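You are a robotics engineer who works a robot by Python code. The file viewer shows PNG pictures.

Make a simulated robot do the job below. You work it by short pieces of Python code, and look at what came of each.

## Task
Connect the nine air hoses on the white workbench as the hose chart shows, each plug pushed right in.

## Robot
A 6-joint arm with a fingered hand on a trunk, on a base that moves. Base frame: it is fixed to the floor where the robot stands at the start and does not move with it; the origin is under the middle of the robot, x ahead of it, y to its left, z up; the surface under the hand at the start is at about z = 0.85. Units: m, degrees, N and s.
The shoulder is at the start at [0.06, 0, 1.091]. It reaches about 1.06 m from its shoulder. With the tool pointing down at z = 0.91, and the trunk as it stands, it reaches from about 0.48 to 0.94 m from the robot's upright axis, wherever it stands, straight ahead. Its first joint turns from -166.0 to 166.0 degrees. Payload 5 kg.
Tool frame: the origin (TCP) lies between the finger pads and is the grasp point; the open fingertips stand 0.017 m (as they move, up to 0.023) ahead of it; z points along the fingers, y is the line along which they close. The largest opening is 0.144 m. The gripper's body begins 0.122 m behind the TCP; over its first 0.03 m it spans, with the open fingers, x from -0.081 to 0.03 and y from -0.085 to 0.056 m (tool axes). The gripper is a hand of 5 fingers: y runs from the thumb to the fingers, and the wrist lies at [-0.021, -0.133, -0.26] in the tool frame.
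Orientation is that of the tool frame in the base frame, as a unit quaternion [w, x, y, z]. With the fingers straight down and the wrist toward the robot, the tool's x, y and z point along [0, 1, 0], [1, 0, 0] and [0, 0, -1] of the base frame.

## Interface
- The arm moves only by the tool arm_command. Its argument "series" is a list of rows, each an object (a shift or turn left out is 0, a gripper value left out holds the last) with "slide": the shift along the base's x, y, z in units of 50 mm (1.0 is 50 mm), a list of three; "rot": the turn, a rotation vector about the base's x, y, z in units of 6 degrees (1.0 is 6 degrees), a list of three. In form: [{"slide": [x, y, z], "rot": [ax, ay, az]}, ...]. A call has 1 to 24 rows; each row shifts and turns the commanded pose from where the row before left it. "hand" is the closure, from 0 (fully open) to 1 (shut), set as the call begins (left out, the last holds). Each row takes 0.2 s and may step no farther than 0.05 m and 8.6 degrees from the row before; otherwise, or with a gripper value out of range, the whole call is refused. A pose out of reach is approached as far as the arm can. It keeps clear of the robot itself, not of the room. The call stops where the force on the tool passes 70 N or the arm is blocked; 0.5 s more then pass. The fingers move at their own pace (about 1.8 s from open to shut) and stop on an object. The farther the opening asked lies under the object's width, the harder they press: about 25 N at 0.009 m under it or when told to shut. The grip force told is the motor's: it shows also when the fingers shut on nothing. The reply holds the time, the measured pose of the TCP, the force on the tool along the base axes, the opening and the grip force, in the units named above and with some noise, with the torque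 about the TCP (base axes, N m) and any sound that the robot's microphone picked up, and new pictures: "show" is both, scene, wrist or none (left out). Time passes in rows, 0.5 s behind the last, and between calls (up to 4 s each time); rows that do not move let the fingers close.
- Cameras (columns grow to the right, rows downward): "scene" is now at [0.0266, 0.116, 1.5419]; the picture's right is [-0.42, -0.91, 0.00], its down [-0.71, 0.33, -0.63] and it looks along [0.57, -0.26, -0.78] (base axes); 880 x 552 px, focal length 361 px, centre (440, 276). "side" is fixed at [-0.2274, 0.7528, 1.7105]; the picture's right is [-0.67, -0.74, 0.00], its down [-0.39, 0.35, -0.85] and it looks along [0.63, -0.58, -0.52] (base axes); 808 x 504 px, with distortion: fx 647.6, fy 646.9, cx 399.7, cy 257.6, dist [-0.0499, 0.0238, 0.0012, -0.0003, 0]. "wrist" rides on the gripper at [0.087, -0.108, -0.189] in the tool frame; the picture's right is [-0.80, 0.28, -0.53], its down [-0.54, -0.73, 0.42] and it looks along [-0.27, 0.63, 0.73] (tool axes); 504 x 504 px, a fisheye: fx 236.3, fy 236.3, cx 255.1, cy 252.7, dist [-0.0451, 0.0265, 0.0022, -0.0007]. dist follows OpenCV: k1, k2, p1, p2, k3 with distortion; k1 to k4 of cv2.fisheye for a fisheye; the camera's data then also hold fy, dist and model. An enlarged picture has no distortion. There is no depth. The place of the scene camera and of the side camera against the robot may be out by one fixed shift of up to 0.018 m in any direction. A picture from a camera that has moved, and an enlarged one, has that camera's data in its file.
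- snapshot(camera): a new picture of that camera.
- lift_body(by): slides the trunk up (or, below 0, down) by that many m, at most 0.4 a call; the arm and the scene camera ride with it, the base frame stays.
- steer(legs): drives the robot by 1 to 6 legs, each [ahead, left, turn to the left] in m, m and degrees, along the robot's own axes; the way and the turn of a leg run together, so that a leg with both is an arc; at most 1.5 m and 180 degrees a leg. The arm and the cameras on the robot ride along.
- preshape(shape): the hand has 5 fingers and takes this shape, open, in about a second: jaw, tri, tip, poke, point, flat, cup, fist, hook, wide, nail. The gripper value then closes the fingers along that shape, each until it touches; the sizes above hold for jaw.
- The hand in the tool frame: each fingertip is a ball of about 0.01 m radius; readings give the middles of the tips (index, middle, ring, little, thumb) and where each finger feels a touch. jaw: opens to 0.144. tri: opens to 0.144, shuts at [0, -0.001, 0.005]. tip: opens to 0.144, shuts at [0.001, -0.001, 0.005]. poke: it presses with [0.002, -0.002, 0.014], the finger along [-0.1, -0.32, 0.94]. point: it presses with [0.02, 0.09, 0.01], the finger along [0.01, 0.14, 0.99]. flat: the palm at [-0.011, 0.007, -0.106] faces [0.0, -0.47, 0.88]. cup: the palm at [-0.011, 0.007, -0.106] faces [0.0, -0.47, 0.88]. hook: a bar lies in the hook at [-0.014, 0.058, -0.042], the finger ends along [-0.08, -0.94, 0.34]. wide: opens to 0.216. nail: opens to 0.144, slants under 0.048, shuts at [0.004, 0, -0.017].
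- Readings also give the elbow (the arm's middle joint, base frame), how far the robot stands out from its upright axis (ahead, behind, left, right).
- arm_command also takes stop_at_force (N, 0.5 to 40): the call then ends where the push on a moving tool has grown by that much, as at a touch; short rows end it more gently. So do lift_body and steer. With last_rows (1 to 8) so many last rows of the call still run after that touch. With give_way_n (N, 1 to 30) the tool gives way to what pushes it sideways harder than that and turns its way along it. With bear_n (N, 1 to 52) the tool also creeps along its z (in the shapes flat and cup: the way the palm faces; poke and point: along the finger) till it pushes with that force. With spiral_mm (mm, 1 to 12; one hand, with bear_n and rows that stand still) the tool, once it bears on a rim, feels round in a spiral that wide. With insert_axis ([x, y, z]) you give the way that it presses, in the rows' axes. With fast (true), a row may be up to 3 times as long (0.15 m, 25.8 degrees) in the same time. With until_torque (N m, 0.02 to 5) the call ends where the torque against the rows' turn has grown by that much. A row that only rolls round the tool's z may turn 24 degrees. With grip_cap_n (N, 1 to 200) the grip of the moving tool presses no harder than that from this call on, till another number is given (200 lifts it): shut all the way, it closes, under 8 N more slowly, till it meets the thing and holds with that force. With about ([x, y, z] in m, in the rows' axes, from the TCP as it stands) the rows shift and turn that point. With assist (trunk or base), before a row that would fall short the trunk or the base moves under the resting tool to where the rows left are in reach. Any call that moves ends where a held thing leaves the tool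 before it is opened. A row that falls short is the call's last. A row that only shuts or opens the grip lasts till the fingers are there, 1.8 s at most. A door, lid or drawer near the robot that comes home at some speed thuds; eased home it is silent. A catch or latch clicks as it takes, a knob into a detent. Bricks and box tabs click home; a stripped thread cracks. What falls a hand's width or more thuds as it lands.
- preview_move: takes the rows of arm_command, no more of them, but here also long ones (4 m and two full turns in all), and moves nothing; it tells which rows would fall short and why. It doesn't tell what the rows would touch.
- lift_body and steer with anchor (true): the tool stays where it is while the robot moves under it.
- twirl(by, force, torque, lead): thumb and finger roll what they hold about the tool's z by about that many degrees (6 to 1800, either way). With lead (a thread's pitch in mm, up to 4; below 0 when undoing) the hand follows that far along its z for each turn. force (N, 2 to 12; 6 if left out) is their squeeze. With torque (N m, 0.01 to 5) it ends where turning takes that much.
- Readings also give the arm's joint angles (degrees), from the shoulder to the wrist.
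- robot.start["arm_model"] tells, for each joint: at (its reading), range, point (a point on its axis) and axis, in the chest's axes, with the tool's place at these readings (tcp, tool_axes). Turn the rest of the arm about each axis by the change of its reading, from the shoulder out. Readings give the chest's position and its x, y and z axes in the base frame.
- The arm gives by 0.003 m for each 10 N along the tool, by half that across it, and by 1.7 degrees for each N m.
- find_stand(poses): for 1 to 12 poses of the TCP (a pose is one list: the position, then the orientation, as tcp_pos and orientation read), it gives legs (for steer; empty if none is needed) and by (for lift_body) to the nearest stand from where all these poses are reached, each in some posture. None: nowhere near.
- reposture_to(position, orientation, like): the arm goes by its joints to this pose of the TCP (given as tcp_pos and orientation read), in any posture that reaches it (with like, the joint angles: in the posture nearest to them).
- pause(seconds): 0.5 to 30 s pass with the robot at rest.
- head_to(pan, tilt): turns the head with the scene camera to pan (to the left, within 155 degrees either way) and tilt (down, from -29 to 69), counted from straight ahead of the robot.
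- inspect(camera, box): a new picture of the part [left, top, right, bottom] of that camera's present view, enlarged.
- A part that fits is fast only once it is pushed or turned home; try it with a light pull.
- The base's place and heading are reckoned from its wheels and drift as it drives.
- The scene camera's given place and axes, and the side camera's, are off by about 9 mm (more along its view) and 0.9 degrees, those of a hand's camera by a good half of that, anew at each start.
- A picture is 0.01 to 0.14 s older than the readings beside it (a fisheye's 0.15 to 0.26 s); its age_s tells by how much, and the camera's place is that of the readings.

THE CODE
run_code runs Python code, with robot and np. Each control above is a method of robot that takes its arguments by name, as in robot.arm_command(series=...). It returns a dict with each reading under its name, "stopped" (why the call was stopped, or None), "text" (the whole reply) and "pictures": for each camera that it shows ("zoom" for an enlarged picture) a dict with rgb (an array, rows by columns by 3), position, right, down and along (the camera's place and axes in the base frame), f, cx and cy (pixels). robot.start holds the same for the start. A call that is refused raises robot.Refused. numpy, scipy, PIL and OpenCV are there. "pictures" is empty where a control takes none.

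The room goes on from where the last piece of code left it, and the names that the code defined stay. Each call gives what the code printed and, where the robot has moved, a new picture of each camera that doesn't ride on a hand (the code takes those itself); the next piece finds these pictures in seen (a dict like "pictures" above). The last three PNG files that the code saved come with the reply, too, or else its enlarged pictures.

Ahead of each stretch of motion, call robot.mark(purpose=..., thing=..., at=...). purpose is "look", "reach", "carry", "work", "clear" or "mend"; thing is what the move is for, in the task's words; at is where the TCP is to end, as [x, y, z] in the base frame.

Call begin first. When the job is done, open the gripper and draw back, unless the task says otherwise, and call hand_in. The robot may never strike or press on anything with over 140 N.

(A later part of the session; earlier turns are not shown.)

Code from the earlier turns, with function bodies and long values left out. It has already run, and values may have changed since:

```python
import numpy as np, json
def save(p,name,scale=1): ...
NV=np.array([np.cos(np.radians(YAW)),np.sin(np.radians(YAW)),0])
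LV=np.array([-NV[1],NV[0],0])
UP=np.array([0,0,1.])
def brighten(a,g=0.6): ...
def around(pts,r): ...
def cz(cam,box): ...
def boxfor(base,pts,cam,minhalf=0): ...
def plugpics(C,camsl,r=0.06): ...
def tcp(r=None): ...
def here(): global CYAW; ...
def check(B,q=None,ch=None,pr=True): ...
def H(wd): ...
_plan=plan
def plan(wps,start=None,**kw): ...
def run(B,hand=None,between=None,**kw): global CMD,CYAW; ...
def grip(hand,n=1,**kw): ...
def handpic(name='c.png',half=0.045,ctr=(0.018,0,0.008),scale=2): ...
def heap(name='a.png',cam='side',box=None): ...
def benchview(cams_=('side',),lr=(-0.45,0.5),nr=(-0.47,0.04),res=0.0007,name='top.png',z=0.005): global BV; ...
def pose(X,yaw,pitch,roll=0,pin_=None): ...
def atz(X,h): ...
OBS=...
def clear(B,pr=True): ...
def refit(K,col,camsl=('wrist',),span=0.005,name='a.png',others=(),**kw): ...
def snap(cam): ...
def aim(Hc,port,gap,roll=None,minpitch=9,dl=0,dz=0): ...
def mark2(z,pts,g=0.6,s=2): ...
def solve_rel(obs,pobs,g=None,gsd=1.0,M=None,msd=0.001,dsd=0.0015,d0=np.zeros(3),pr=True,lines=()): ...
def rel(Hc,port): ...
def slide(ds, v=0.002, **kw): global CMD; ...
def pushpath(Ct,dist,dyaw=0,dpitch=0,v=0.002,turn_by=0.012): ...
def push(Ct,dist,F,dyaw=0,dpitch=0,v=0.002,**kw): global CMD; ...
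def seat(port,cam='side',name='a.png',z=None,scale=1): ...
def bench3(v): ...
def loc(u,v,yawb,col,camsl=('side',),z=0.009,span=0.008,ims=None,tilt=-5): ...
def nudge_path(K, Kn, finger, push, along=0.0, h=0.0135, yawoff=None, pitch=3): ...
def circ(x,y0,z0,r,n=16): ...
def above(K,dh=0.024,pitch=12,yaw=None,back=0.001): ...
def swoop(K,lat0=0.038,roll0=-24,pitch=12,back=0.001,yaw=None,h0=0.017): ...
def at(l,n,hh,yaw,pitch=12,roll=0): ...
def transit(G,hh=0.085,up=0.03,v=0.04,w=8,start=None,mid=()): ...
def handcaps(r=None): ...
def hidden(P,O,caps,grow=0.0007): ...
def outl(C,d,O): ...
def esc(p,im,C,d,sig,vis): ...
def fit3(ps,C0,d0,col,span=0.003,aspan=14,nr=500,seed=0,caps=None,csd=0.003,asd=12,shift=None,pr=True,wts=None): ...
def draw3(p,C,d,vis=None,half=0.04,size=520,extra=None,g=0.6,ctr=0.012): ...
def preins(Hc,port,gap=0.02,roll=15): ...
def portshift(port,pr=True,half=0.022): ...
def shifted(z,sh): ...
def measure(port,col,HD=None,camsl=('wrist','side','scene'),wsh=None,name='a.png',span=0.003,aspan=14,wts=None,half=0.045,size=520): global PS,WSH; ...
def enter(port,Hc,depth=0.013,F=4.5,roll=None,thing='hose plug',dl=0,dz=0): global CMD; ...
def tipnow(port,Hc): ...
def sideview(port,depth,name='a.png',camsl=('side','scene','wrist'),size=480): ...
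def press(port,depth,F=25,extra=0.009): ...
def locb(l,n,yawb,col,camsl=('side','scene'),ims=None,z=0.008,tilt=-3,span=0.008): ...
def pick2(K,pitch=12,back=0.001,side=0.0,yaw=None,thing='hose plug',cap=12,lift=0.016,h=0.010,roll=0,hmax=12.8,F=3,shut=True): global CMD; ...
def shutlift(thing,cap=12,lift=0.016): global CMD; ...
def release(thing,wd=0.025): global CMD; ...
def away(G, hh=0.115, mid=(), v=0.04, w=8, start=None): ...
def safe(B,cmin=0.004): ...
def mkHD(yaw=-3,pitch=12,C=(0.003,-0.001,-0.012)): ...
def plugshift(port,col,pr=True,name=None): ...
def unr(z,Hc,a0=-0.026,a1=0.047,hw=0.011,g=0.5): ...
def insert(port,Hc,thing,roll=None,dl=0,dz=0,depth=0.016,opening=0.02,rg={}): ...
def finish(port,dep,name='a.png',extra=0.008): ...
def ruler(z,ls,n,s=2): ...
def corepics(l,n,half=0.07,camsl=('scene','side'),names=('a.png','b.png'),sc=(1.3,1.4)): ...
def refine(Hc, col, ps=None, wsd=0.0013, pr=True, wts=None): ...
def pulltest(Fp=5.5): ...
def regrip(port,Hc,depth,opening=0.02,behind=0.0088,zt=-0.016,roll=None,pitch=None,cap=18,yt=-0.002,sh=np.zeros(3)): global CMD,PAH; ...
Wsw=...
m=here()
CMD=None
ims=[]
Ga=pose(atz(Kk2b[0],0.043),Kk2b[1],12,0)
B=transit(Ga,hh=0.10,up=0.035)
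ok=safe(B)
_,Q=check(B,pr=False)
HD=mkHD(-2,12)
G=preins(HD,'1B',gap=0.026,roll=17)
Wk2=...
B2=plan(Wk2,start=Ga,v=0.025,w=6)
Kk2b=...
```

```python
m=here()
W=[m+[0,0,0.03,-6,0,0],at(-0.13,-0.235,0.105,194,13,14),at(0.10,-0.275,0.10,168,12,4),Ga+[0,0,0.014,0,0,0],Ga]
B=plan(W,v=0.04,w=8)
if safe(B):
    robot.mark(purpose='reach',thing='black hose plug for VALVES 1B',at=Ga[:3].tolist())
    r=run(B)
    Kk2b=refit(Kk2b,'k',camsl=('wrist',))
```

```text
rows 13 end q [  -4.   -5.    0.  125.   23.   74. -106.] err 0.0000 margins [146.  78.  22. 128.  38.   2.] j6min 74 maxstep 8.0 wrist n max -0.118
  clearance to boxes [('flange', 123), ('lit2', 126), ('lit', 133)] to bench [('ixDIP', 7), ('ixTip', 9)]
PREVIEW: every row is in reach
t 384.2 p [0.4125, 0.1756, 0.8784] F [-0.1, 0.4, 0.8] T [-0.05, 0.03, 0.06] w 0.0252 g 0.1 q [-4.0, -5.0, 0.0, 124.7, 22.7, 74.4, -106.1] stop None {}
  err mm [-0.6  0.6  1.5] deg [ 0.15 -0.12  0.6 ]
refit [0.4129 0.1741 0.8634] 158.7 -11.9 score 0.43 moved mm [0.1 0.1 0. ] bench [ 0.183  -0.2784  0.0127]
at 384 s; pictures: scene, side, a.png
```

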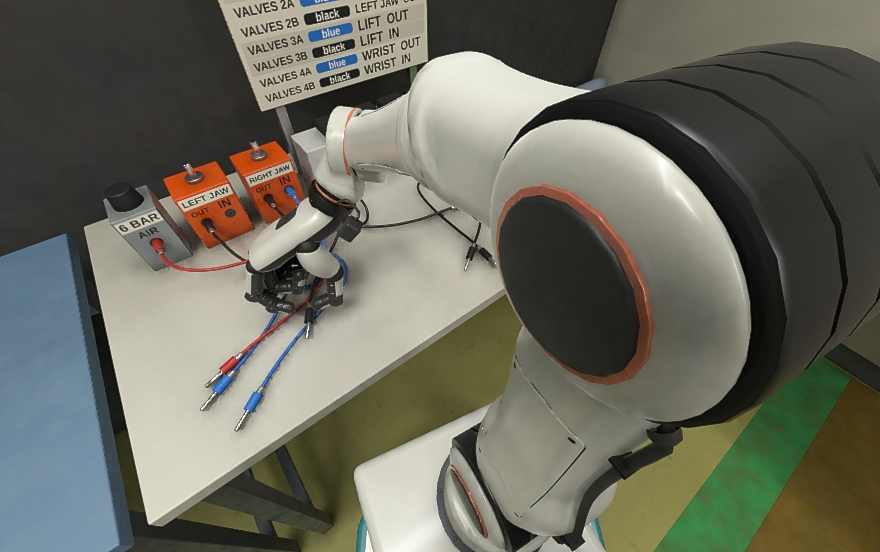

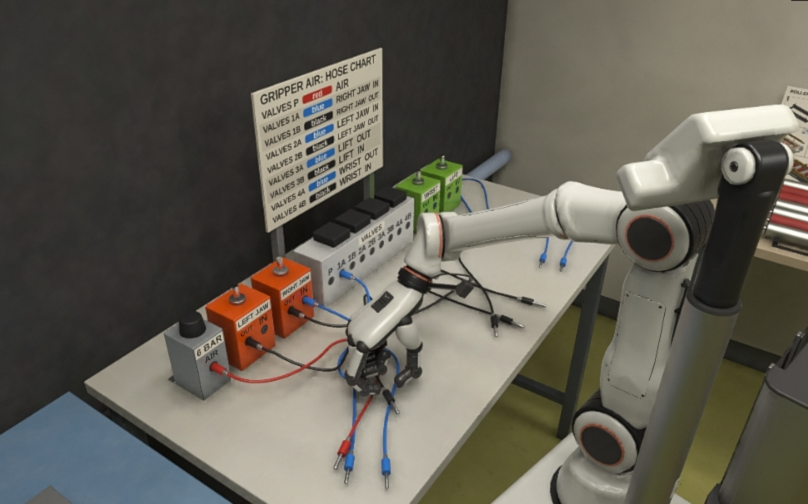

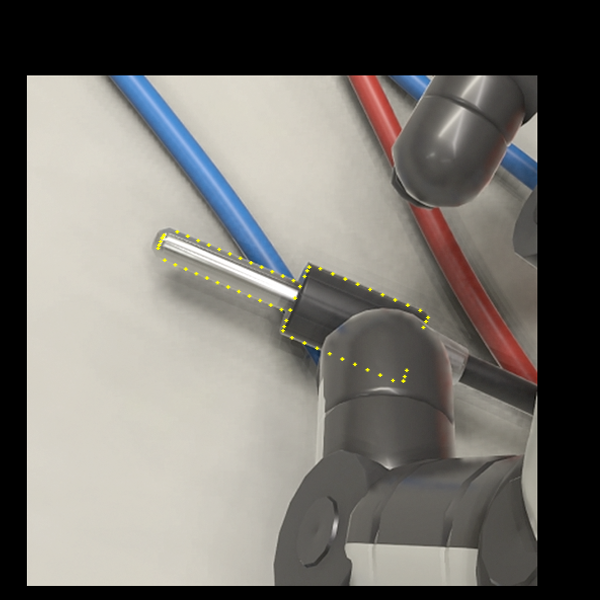

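```python
Kk2b=(Kk2b[0],160.0,-8)
ok=pick2(Kk2b,pitch=10,back=0.0015,side=-0.0015,roll=3,h=0.0145,hmax=17,F=3.5,thing='black hose plug for VALVES 1B')
handpic('b.png',half=0.04,ctr=(0.012,-0.005,-0.012),scale=1)
z=plugpics(Kk2b[0]+[0,0,0.01],['side'],0.05)[0];save(brighten(z['rgb'],0.7),'c.png')
```

```text
t 386.8 p [0.4173, 0.1767, 0.8462] F [0.1, 0.1, 1.8] T [0.03, -0.01, 0.03] w 0.0253 g 0.1 q [-5.6, -4.0, 0.0, 127.5, 25.3, 66.5, -103.8] stop stopped in row 9: the force on the tool changed by as much as was asked; the commanded pose now lies on the row's line, as far along as the tool got {}
  tip heights [11.7, 14.8] pinch off [1.8 1.5]
t 388.9 p [0.4172, 0.1767, 0.8465] F [0.2, 1.3, 2.6] T [0.03, 0.01, -0.02] w 0.0088 g 4.9 q [-5.6, -4.0, 0.0, 127.5, 25.2, 66.5, -103.7] stop None {'touch': [[0.0049, 0.0053, -0.0154], None, None, None, [0.0035, -0.0093, -0.0171]]}
  tips [0.0059, 0.0137, -0.0152] [0.0027, -0.0184, -0.0171] ['touch: [[0.0049, 0.0053, -0.0154], -, -, -, [0.0035, -0.0093, -0.0171]]']
t 389.8 p [0.4177, 0.1765, 0.86] F [0.0, 0.1, -0.2] T [-0.03, 0.01, 0.01] w 0.0081 g 11.9 q [-5.6, -5.1, 0.0, 126.4, 23.5, 68.5, -102.5] stop None {'touch': [[0.0051, 0.0052, -0.0161], None, None, None, [0.0022, -0.0082, -0.0172]]}
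  >> ['touch: [[0.0051, 0.0052, -0.0161], -, -, -, [0.0022, -0.0082, -0.0172]]']
  err mm [ 0.5 -0.2 -2.5] deg [ 0.01 -0.02  0.11]
at 390 s; pictures: scene, side, a.png, b.png, c.png
```

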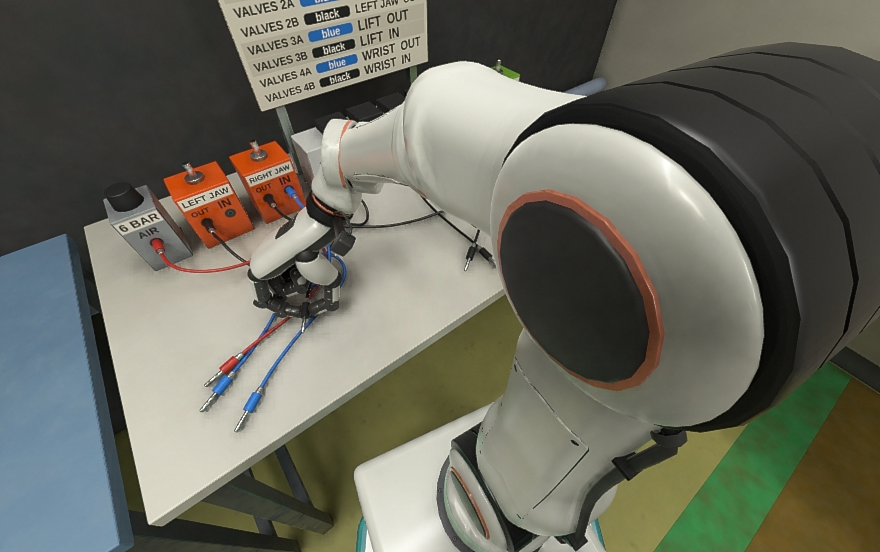

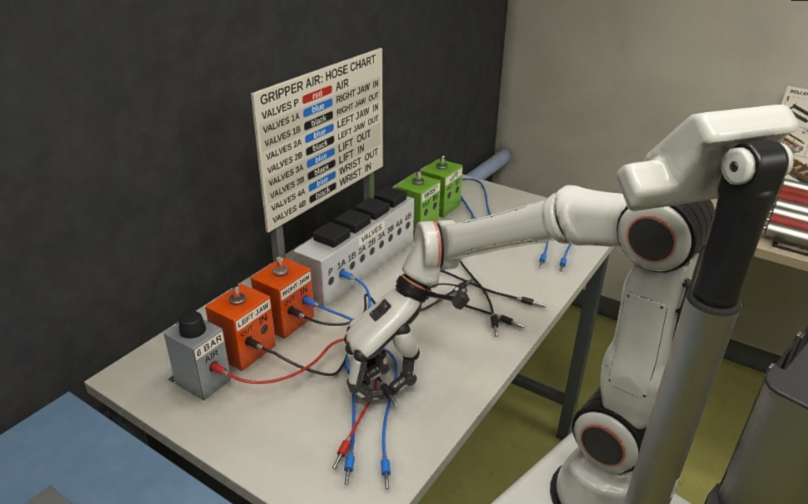

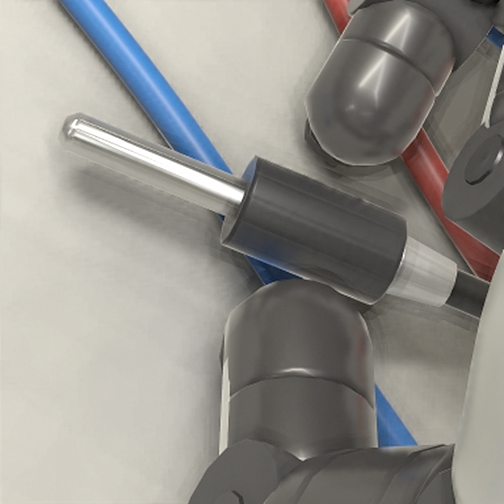

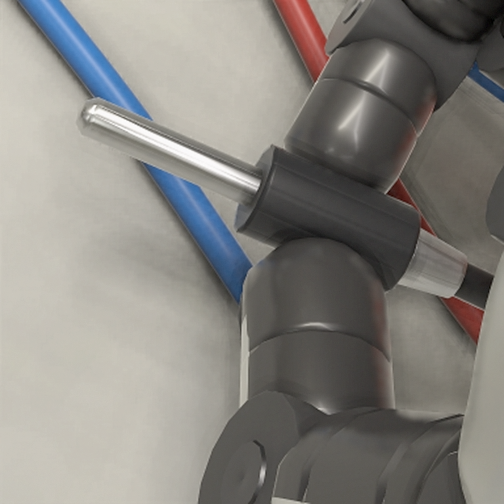

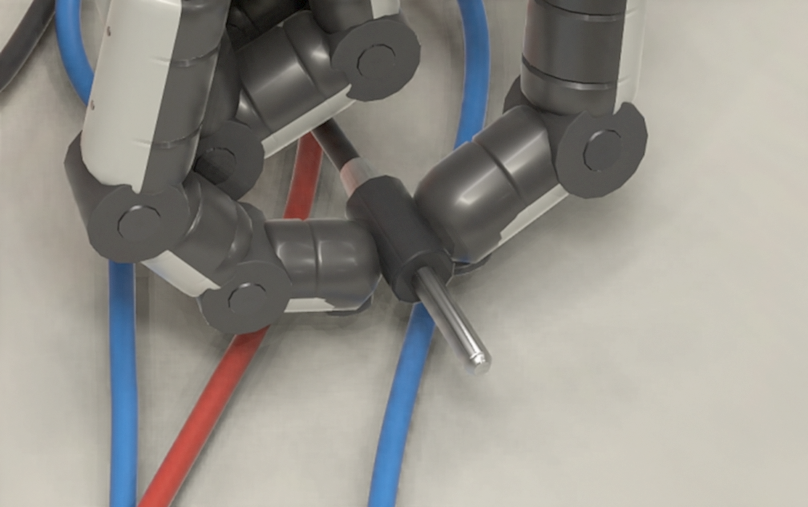

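```python
W=[at(0.222,-0.34,0.05,160,20,3),at(0.268,-0.372,0.10,150,30,6)]
B=plan(W,v=0.005,w=2,ease=False)
if safe(B):
    robot.mark(purpose='work',thing='black hose for VALVES 1B, slack drawn through',at=W[-1][:3].tolist())
    r=run(B,grip_cap_n=16,stop_at_force=5)
    z=heap('a.png',box=[230,270,470,490])
    handpic('b.png',half=0.04,ctr=(0.012,-0.005,-0.012),scale=1)
```

```text
rows 33 end q [-12. -18.   0. 132.  21.  82. -77.] err 0.0000 margins [152.  66.  15. 140.  82.  70.] j6min 68 maxstep 2.0 wrist n max -0.286
  clearance to boxes [('lit', 174), ('ring', 194), ('lit2', 196)] to bench [('ixTip', 18), ('thTip', 18)]
PREVIEW: every row is in reach
t 394.0 p [0.3436, 0.1957, 0.8824] F [0.2, -1.4, -0.9] T [-0.01, 0.01, 0.02] w 0.0081 g 16.2 q [-7.7, -11.0, 0.0, 130.7, 20.7, 77.7, -97.2] stop None {'touch': [[0.0051, 0.0061, -0.016], None, None, None, [0.0025, -0.0071, -0.0168]]}
  >> ['touch: [[0.0051, 0.0061, -0.016], -, -, -, [0.0025, -0.0071, -0.0168]]']
t 397.8 p [0.2974, 0.2352, 0.9343] F [1.1, 0.4, -0.4] T [0.01, 0.04, 0.0] w 0.0081 g 16.1 q [-11.9, -18.3, 0.0, 132.1, 21.0, 82.2, -77.3] stop None {'touch': [[0.0047, 0.0063, -0.0161], None, None, None, [0.0027, -0.0082, -0.0171]]}
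  >> ['touch: [[0.0047, 0.0063, -0.0161], -, -, -, [0.0027, -0.0082, -0.0171]]']
  err mm [-0.1 -2.3 -0.4] deg [-0.08  0.2   0.33]
at 399 s; pictures: scene, side, a.png, b.png
```

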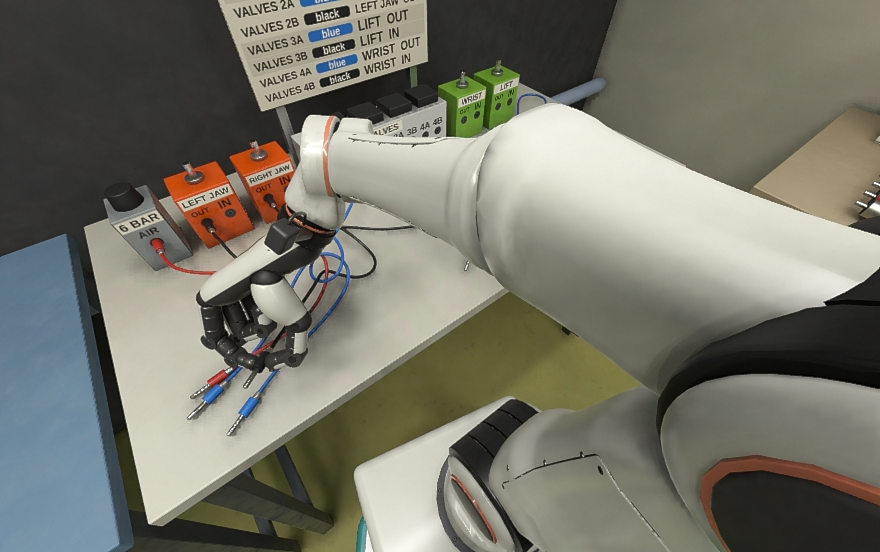

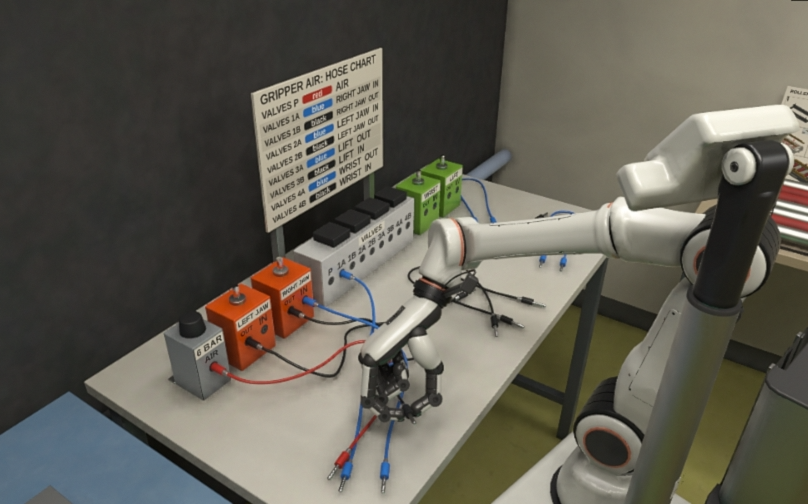

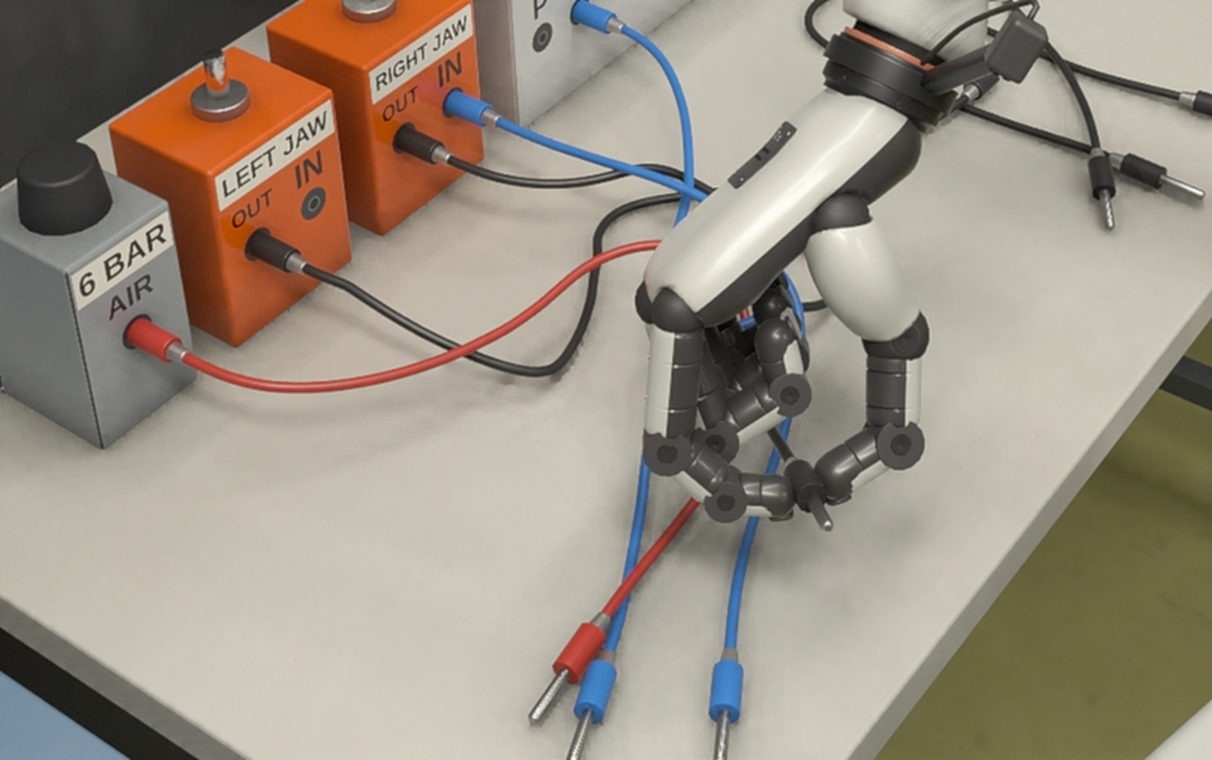

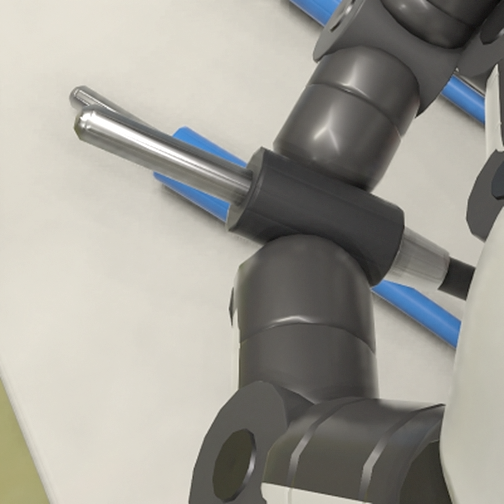

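```python
corepics(0.07,-0.2,half=0.11,camsl=('scene',),names=('a.png',),sc=(1.2,))
```

```text
at 399 s; pictures: a.png
```

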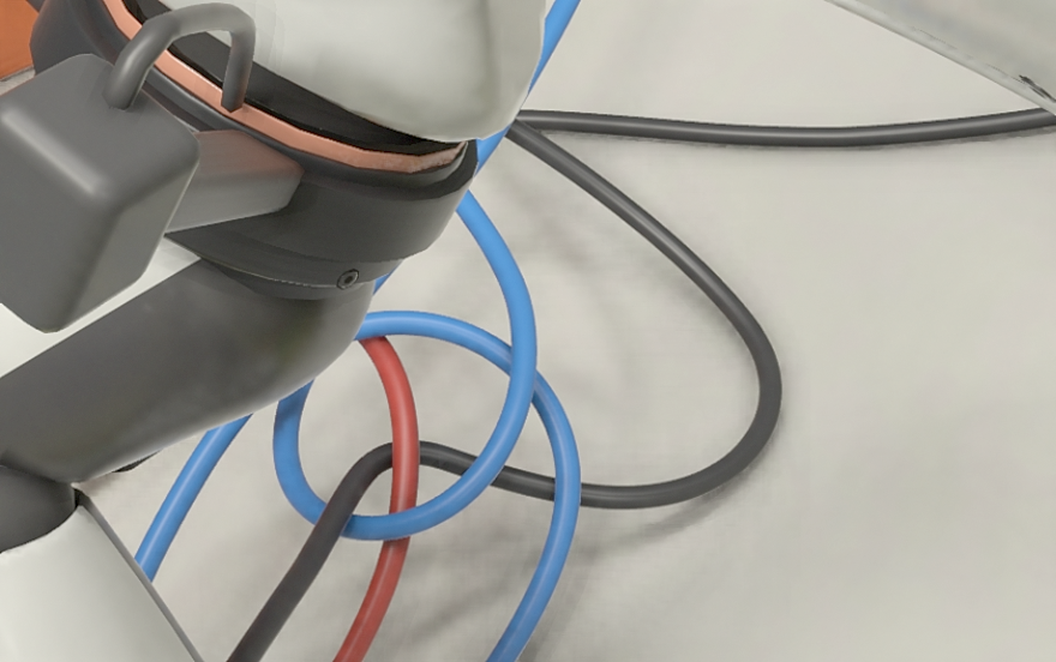

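```python
W=[at(0.295,-0.295,0.18,115,44,10),at(0.235,-0.19,0.25,58,50,12),at(0.10,-0.135,0.255,8,43,12),at(0.0,-0.115,0.19,-2,28,14)]
B=plan(W,v=0.018,w=4.5)
if safe(B):
    robot.mark(purpose='carry',thing='black hose plug to VALVES 1B',at=G[:3].tolist())
    r=run(B)
    z=heap('a.png',box=[230,230,520,490])
    handpic('b.png',half=0.04,ctr=(0.012,-0.005,-0.012),scale=1)
```

```text
rows 41 end q [-16.  -2.   0. 102. -56.  81. 106.] err 0.0000 margins [127.  52.  15.  97.  82.  49.] j6min 38 maxstep 12.0 wrist n max -0.226
  clearance to boxes [('thIP', 121), ('thTip', 122), ('ixTip', 126)] to bench [('ixTip', 88), ('ixDIP', 91)]
PREVIEW: would fall short: row 9, 10, 11, 12, 13, 14, 15, 16, 17, 18, 19, 20, 21 (row 9: the arm would meet the robot's body; short by 0.019 m and 8.0 degrees; another posture of the arm reaches the last pose; with assist the robot looks for a place from which the rows are in reach)
at 399 s; pictures: scene, side
```

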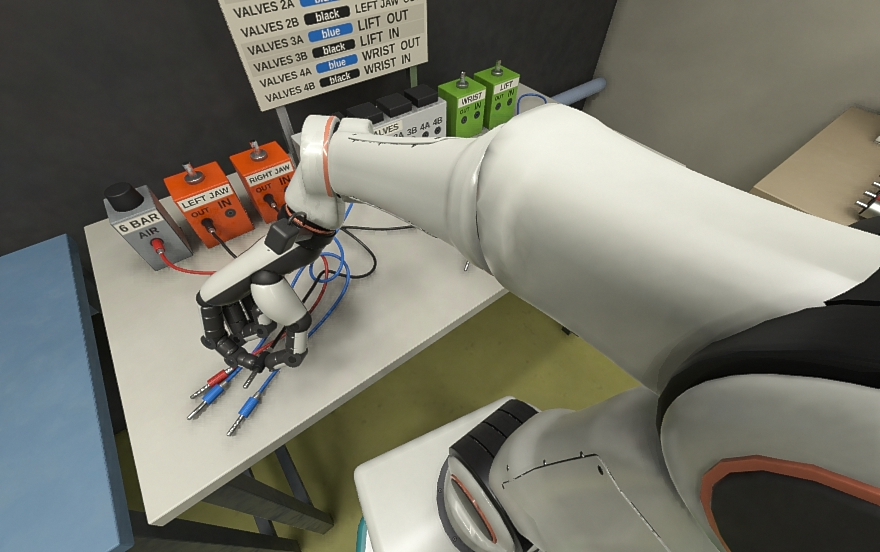

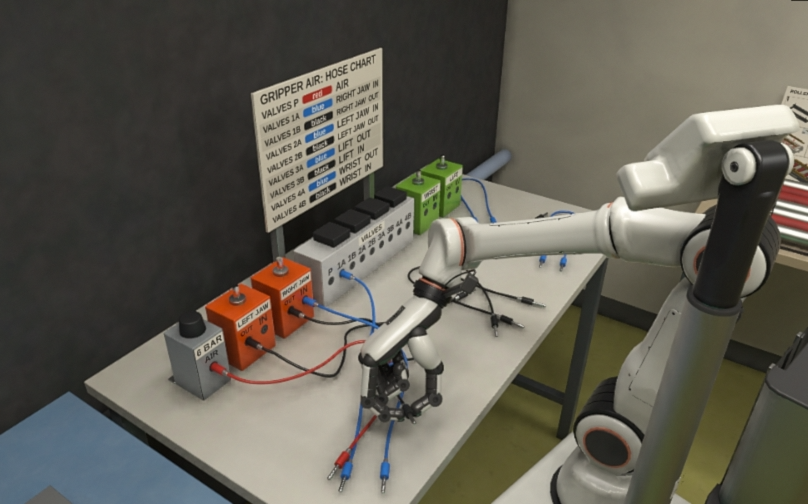

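```python
V=[[at(0.31,-0.28,0.16,120,36,16),at(0.27,-0.16,0.21,68,36,22),at(0.12,-0.115,0.24,10,38,16),at(0.0,-0.11,0.19,-2,27,15)],
   [at(0.31,-0.27,0.16,122,36,20),at(0.27,-0.145,0.20,72,32,28),at(0.13,-0.105,0.235,12,34,20),at(0.0,-0.11,0.19,-2,26,16)]]
for W in V:
    B=plan(W,v=0.018,w=4.5);safe(B);_,Q=check(B,pr=False);print(Q[:,1].min(),Q[:,3].max())
```

```text
rows 41 end q [-15.  -1.   0. 100. -55.  82. 104.] err 0.0000 margins [132.  66.  15. 105.  82.  57.] j6min 56 maxstep 8.0 wrist n max -0.218
  clearance to boxes [('thTip', 118), ('thIP', 118), ('ixTip', 121)] to bench [('ixTip', 88), ('ixDIP', 91)]
PREVIEW: every row is in reach
-18.164688650229763 131.9027744512523
rows 42 end q [-14.  -1.   0.  99. -53.  82. 102.] err 0.0000 margins [136.  66.  15. 110.  81.  64.] j6min 64 maxstep 7.0 wrist n max -0.216
  clearance to boxes [('ixPIP', 110), ('ixDIP', 112), ('thTip', 118)] to bench [('ixTip', 88), ('ixDIP', 91)]
PREVIEW: every row is in reach
-18.164688650229763 131.9027744512523
at 399 s; pictures: scene, side
```

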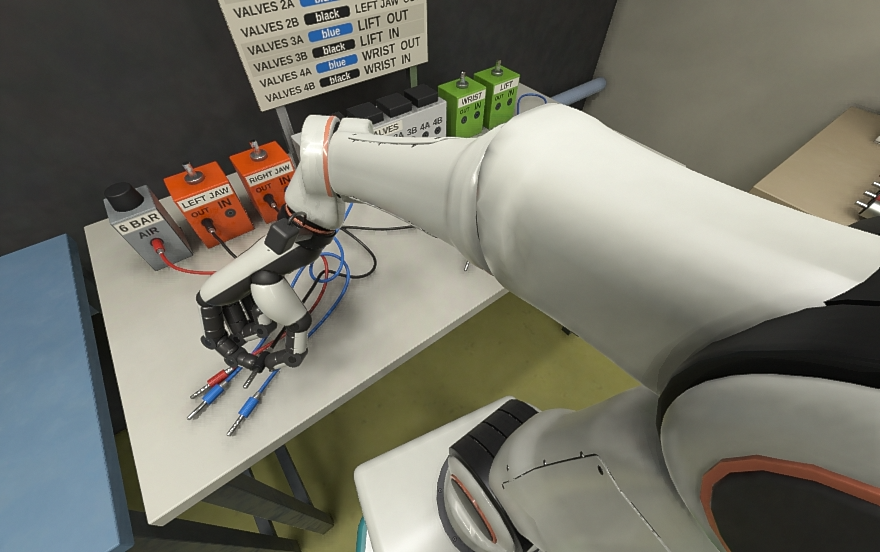

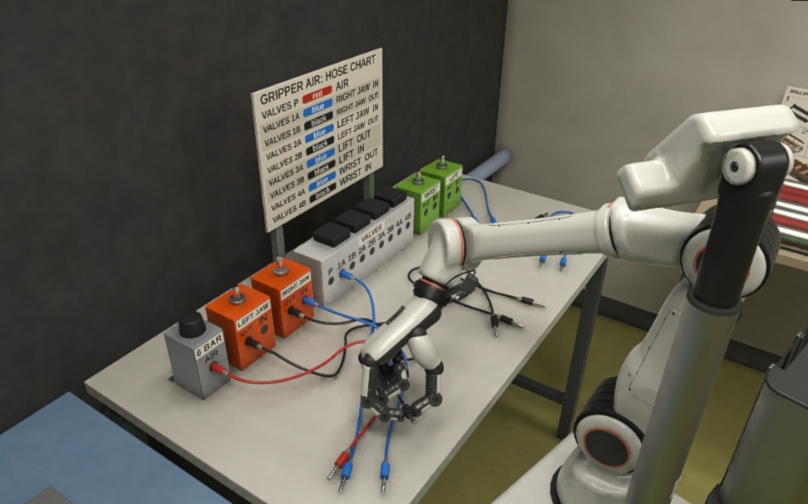

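```python
W=[at(0.31,-0.28,0.16,120,38,16),at(0.265,-0.16,0.205,68,39,22),at(0.12,-0.115,0.225,10,42,16),at(0.0,-0.11,0.18,-2,28,15)]
B=plan(W,v=0.018,w=4.5)
if safe(B):
    robot.mark(purpose='carry',thing='black hose plug to VALVES 1B',at=G[:3].tolist())
    r=run(B)
    z=heap('a.png',box=[230,230,520,490])
    handpic('b.png',half=0.04,ctr=(0.012,-0.005,-0.012),scale=1)
```

```text
rows 41 end q [-15.  -2.   0. 102. -55.  79. 107.] err 0.0000 margins [132.  66.  15. 102.  82.  48.] j6min 51 maxstep 8.0 wrist n max -0.222
  clearance to boxes [('thIP', 112), ('thTip', 112), ('ixTip', 117)] to bench [('ixTip', 88), ('ixDIP', 91)]
PREVIEW: every row is in reach
t 403.1 p [0.5098, 0.2884, 1.0425] F [-0.7, -0.3, 0.4] T [0.01, 0.04, 0.03] w 0.0082 g 15.5 q [-23.3, -14.7, 0.0, 114.0, -4.6, 52.2, 48.2] stop None {'touch': [[0.004, 0.0058, -0.0162], None, None, None, [0.0035, -0.0075, -0.0169]]}
  >> ['touch: [[0.004, 0.0058, -0.0162], -, -, -, [0.0035, -0.0075, -0.0169]]']
t 407.9 p [0.6237, 0.0376, 1.0144] F [0.0, 0.7, 0.9] T [-0.03, 0.02, 0.02] w 0.0082 g 15.9 q [-14.9, -1.6, 0.0, 101.9, -54.5, 79.2, 106.7] stop None {'touch': [[0.0048, 0.0053, -0.0156], None, None, None, [0.0045, -0.0082, -0.0174]]}
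  >> ['touch: [[0.0048, 0.0053, -0.0156], -, -, -, [0.0045, -0.0082, -0.0174]]']
  err mm [ 0.3  0.2 -0.4] deg [-0.16  0.09  0.11]
at 408 s; pictures: scene, side, a.png, b.png
```

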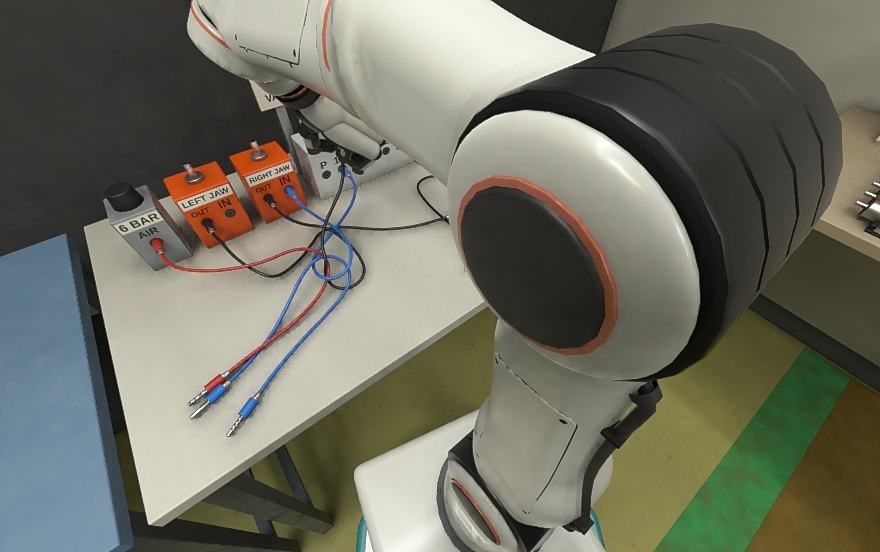

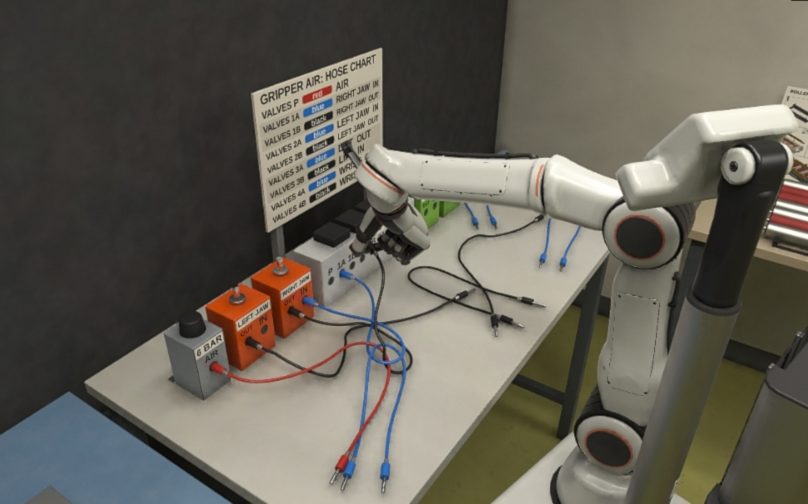

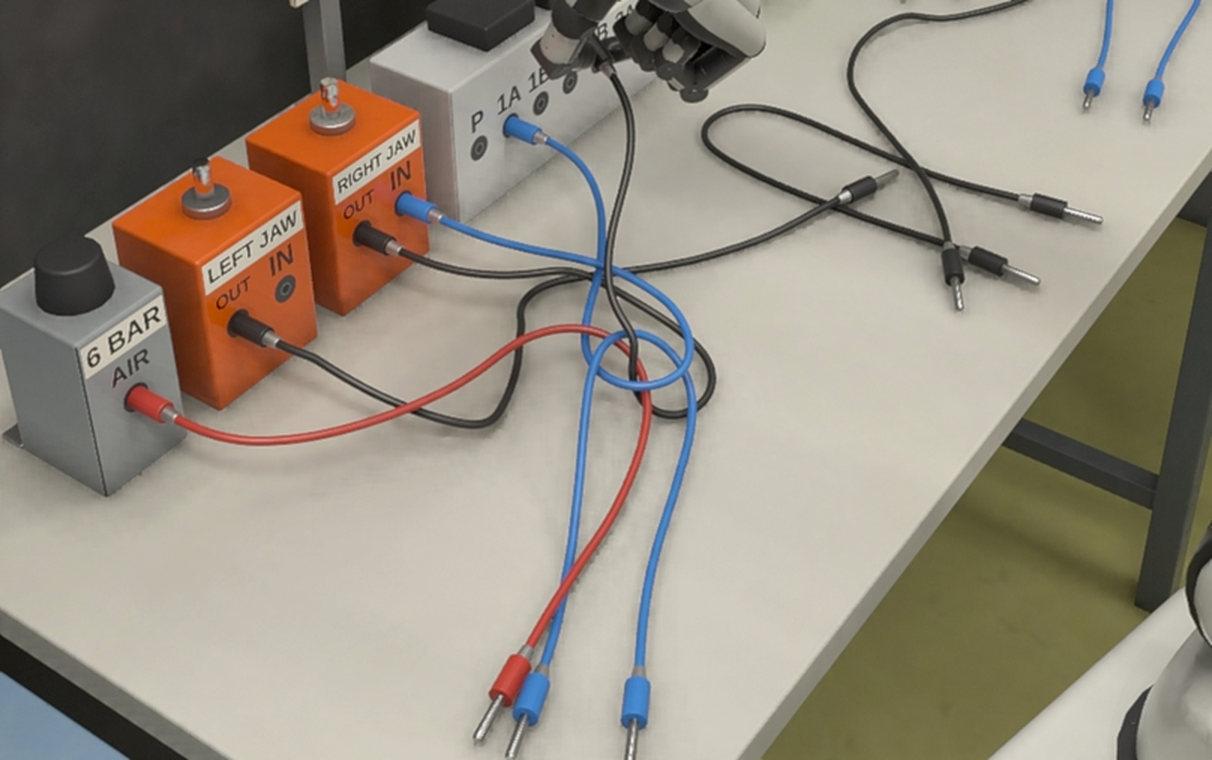

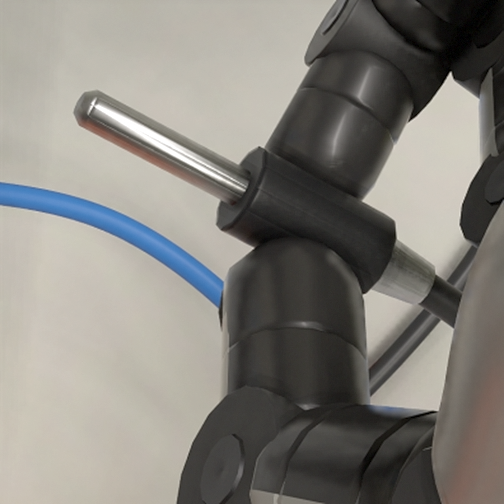

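```python
def inhand(col,HD,camsl=('wrist','side'),name='a.png',aspan=22):
    p,R=tcp();C0=p+R@HD['C'];d0=R@HD['d'];ps=[]
    for cam in camsl:
        base=snap(cam);ps.append(cz(cam,boxfor(base,around(np.array([C0-0.02*d0,C0+0.042*d0]),0.022),cam,30)))
    Hc=fit3(ps,C0,d0,col,span=0.003,aspan=aspan,asd=25)
    if name: save(np.hstack([draw3(z,Hc['Cw'],Hc['dw'],v,half=0.045,size=520,ctr=0.014) for z,v in zip(ps,Hc['vis'])]),name)
    return Hc
Hh=inhand('k',mkHD(-1,-8,C=(0.004,-0.001,-0.016)))
```

```text
fit3 C [ 0.0047 -0.0005 -0.0162] yaw -0.9 pitch 6.0 scores [0.88, 0.22] alt [(0.0, [0.3, -0.2, -0.7])]
at 408 s; pictures: a.png
```

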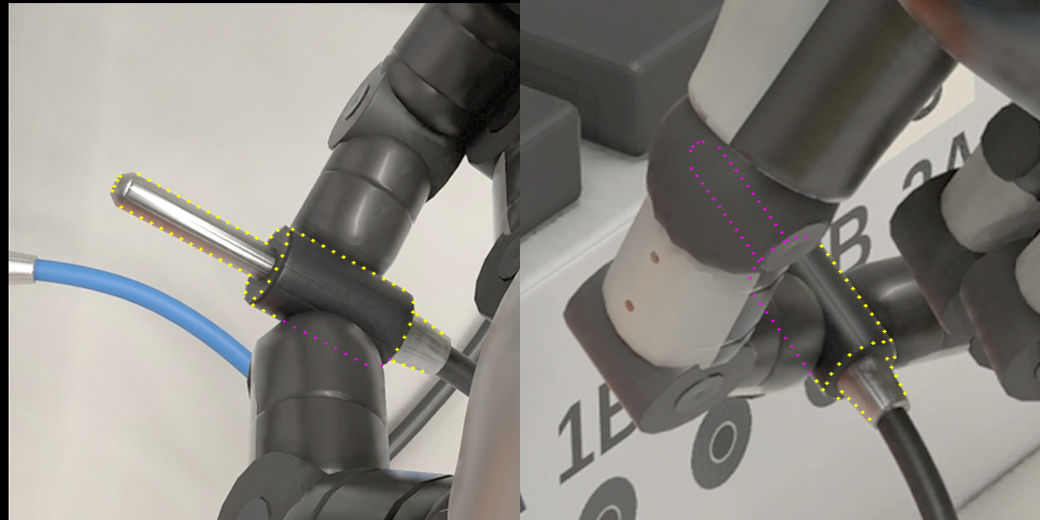

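```python
HD=mkHD(-1,9,C=(0.0045,-0.001,-0.016))
G=preins(HD,'1B',gap=0.024,roll=18);G=G+[0,0,0.002,0,0,0]
B=plan([at(-0.052,-0.095,0.125,4,19,17),G+np.r_[-0.006*NV+0.02*UP,-1,1,0],G],v=0.018,w=4.5)
if safe(B):
    r=run(B)
    sh,sc,_=plugshift('1A','b',name='b.png')
    Hc=measure('1B','k',HD,camsl=('wrist','side','scene'),wsh=sh if sc>0.3 else np.zeros(3))
```

```text
rows 10 end q [ -1.  17.   0.  91. -40.  73.  70.] err 0.0000 margins [149.  82.  45. 109.  85.  65.] j6min 73 maxstep 7.0 wrist n max -0.127
  clearance to boxes [('thenar', 52), ('ixMCP', 55), ('thTip', 56)] to bench [('ixDIP', 43), ('ixTip', 44)]
PREVIEW: every row is in reach
t 410.6 p [0.6746, -0.026, 0.8945] F [-0.6, -0.3, 0.2] T [0.0, -0.01, -0.05] w 0.0082 g 15.9 q [-0.7, 17.3, 0.0, 91.0, -39.7, 73.2, 70.0] stop None {'touch': [[0.0053, 0.0057, -0.0166], None, None, None, [0.0035, -0.0088, -0.017]]}
  >> ['touch: [[0.0053, 0.0057, -0.0166], -, -, -, [0.0035, -0.0088, -0.017]]']
  err mm [-1.1 -0.1 -0.2] deg [-0.11  0.05  0.36]
plugshift 1A n -0.1 s 1.2 score 0.78 n,l,z [-0.1  1.2 -0. ]
   side port off l -0.0 z -0.0 (0.99)
fit3 C [ 0.0043  0.0006 -0.0156] yaw 0.3 pitch 1.7 scores [0.62, 0.18, 0.44] alt [(0.031, [0.6, -0.4, -1.5]), (0.034, [0.7, -0.7, -2.3])]
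  tip n,l,z [-25.6  -3.9   5.7] axis yaw -3.6 tilt 6.6
at 411 s; pictures: scene, side, b.png, a.png
```

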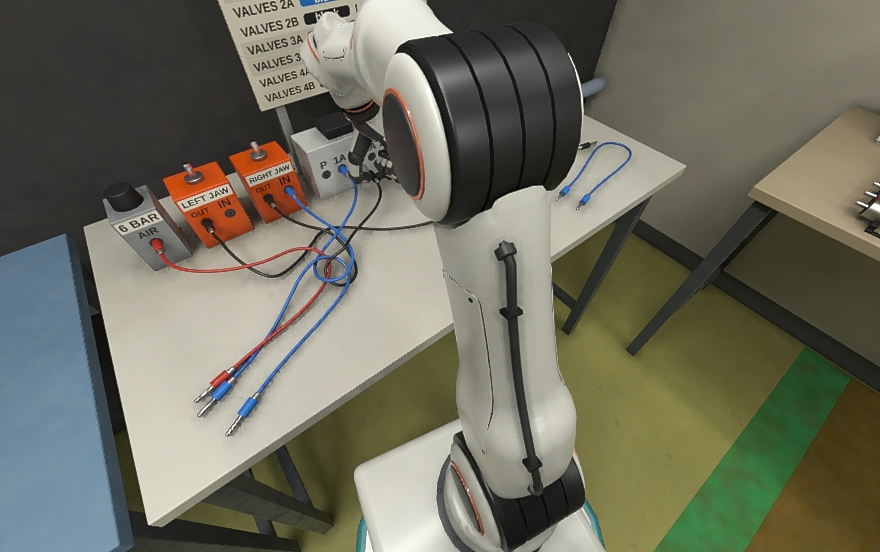

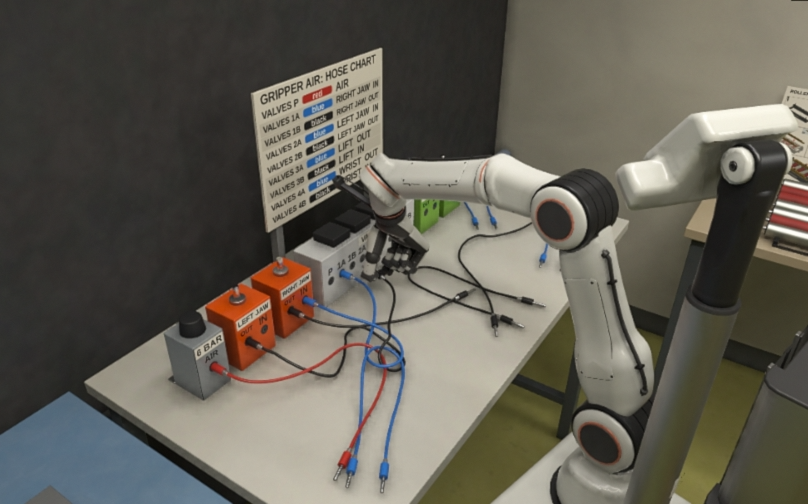

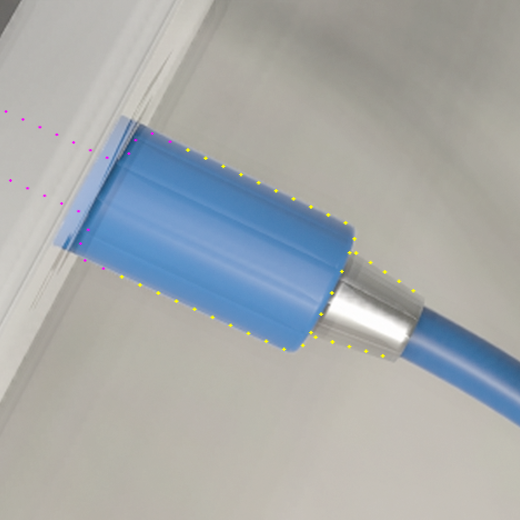

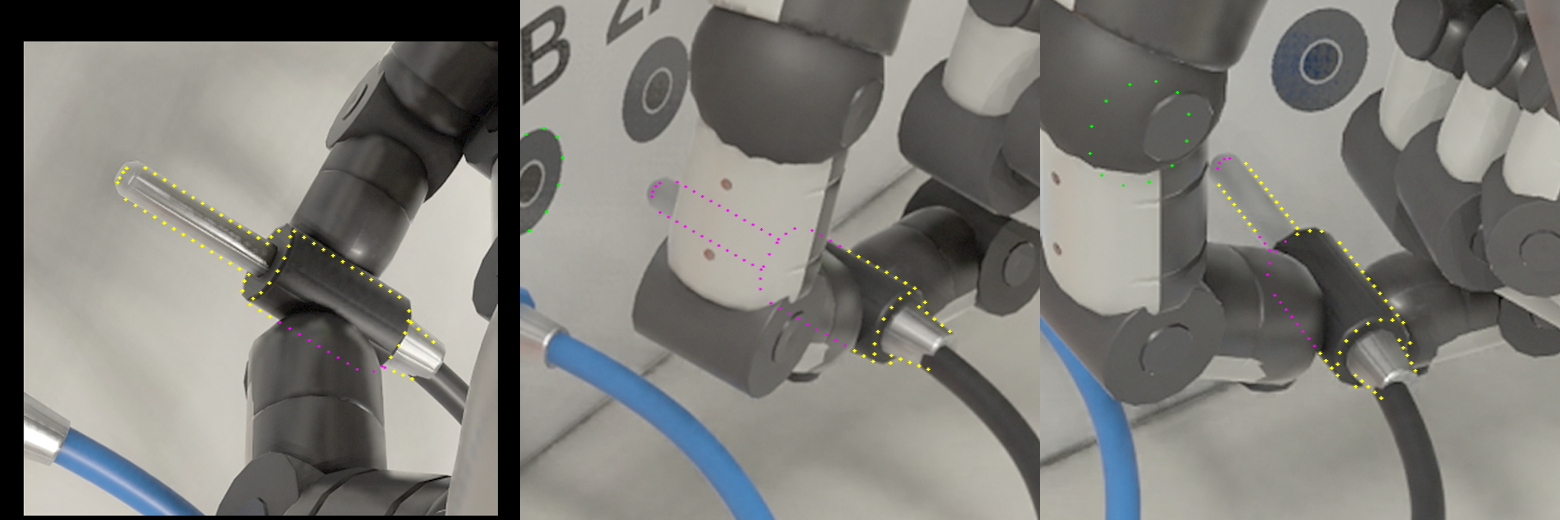

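```python
def approach(port,Hc,gap=0.007,roll=None,thing='hose plug',minpitch=3,**kw):
    global CMD
    m=here();G1=aim(Hc,port,gap,roll,minpitch=minpitch);G1[3]=m[3]+(G1[3]-m[3]+180)%360-180
    G2=aim(Hc,port,-0.016,roll,minpitch=minpitch);clear([G2])
    robot.mark(purpose='work',thing=thing+' into '+port,at=G1[:3].tolist())
    B=_plan([G1],start=m,v=0.005,w=2.5,ease=False,nmin=2)
    if clear(B,pr=False)<0.003: print('TOO CLOSE');return
    r=run(B,**kw);CMD=None
def enter(port,Hc,depth=0.013,F=4.5,roll=None,thing='hose plug',dl=0,dz=0,minpitch=3):
    global CMD
    m=here();gap=-Hc['e'][0]/1000
    G1=aim(Hc,port,min(0.007,gap-0.002),roll,minpitch=minpitch,dl=dl,dz=dz);G2=aim(Hc,port,-depth,roll,minpitch=minpitch,dl=dl,dz=dz)
    for G in(G1,G2): G[3]=m[3]+(G[3]-m[3]+180)%360-180
    robot.mark(purpose='work',thing=thing+' into '+port,at=G2[:3].tolist())
    B1=_plan([G1],start=m,v=0.005,w=2.5,ease=False,nmin=2);B2=_plan([G2],start=G1,v=0.003,ease=False)
    B=np.vstack([B1,B2[1:]]);c=clear(B,pr=False)
    if c<0.002: clear(B);print('TOO CLOSE');return None
    r=run(B,stop_at_force=F);CMD=None;return tipnow(port,Hc)
print(OBS)
approach('1B',Hc,gap=0.008,thing='black hose plug',grip_cap_n=18)
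sh,sc,_=plugshift('1A','b')
Hc=measure('1B','k',Hc,camsl=('wrist','side','scene'),wsh=sh)
```

```text
[((-0.58, 0.37), (0, 0.09), (0, 0.122)), ((-0.33, -0.02), (0.012, 0.075), (0, 0.142)), ((0.305, 0.365), (0.012, 0.07), (0, 0.158)), ((0.21, 0.24), (0.025, 0.055), (0, 0.156)), ((0.092, 0.122), (0.025, 0.055), (0, 0.156)), ((-0.425, -0.395), (0.025, 0.055), (0, 0.156)), ((-0.545, -0.512), (0.025, 0.055), (0, 0.156)), ((-0.3, 0.11), (0.115, 0.14), (0, 0.47)), ((-2, 2), (0.2, 1), (0, 2))]
  clearance to boxes [('ixMCP', 5), ('thenar', 8), ('thMCP', 14)] to bench [('ixDIP', 41), ('ixTip', 42)]
t 412.0 p [0.6903, -0.0215, 0.8922] F [0.1, 1.0, -0.7] T [-0.03, -0.02, -0.09] w 0.0082 g 18.4 q [-1.5, 23.8, 0.0, 81.5, -42.8, 82.1, 61.6] stop None {'touch': [[0.0049, 0.0057, -0.016], None, None, None, [0.0025, -0.0088, -0.0167]]}
  >> ['touch: [[0.0049, 0.0057, -0.016], -, -, -, [0.0025, -0.0088, -0.0167]]']
  err mm [ 0.9 -0.4 -0.8] deg [ 0.13 -0.24 -0.26]
plugshift 1A n -0.1 s 1.4 score 0.78 n,l,z [-0.1  1.3 -0.1]
   side port off l -0.1 z -0.0 (0.92)
fit3 C [ 0.0037  0.0018 -0.015 ] yaw 1.2 pitch 1.9 scores [0.64, 0.17, 0.31] alt [(0.048, [-0.1, 1.2, 5.1]), (0.082, [-0.1, -1.7, -3.4])]
  tip n,l,z [-7.7 -1.9 -2.4] axis yaw -1.0 tilt 0.4
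at 412 s; pictures: scene, side, a.png
```

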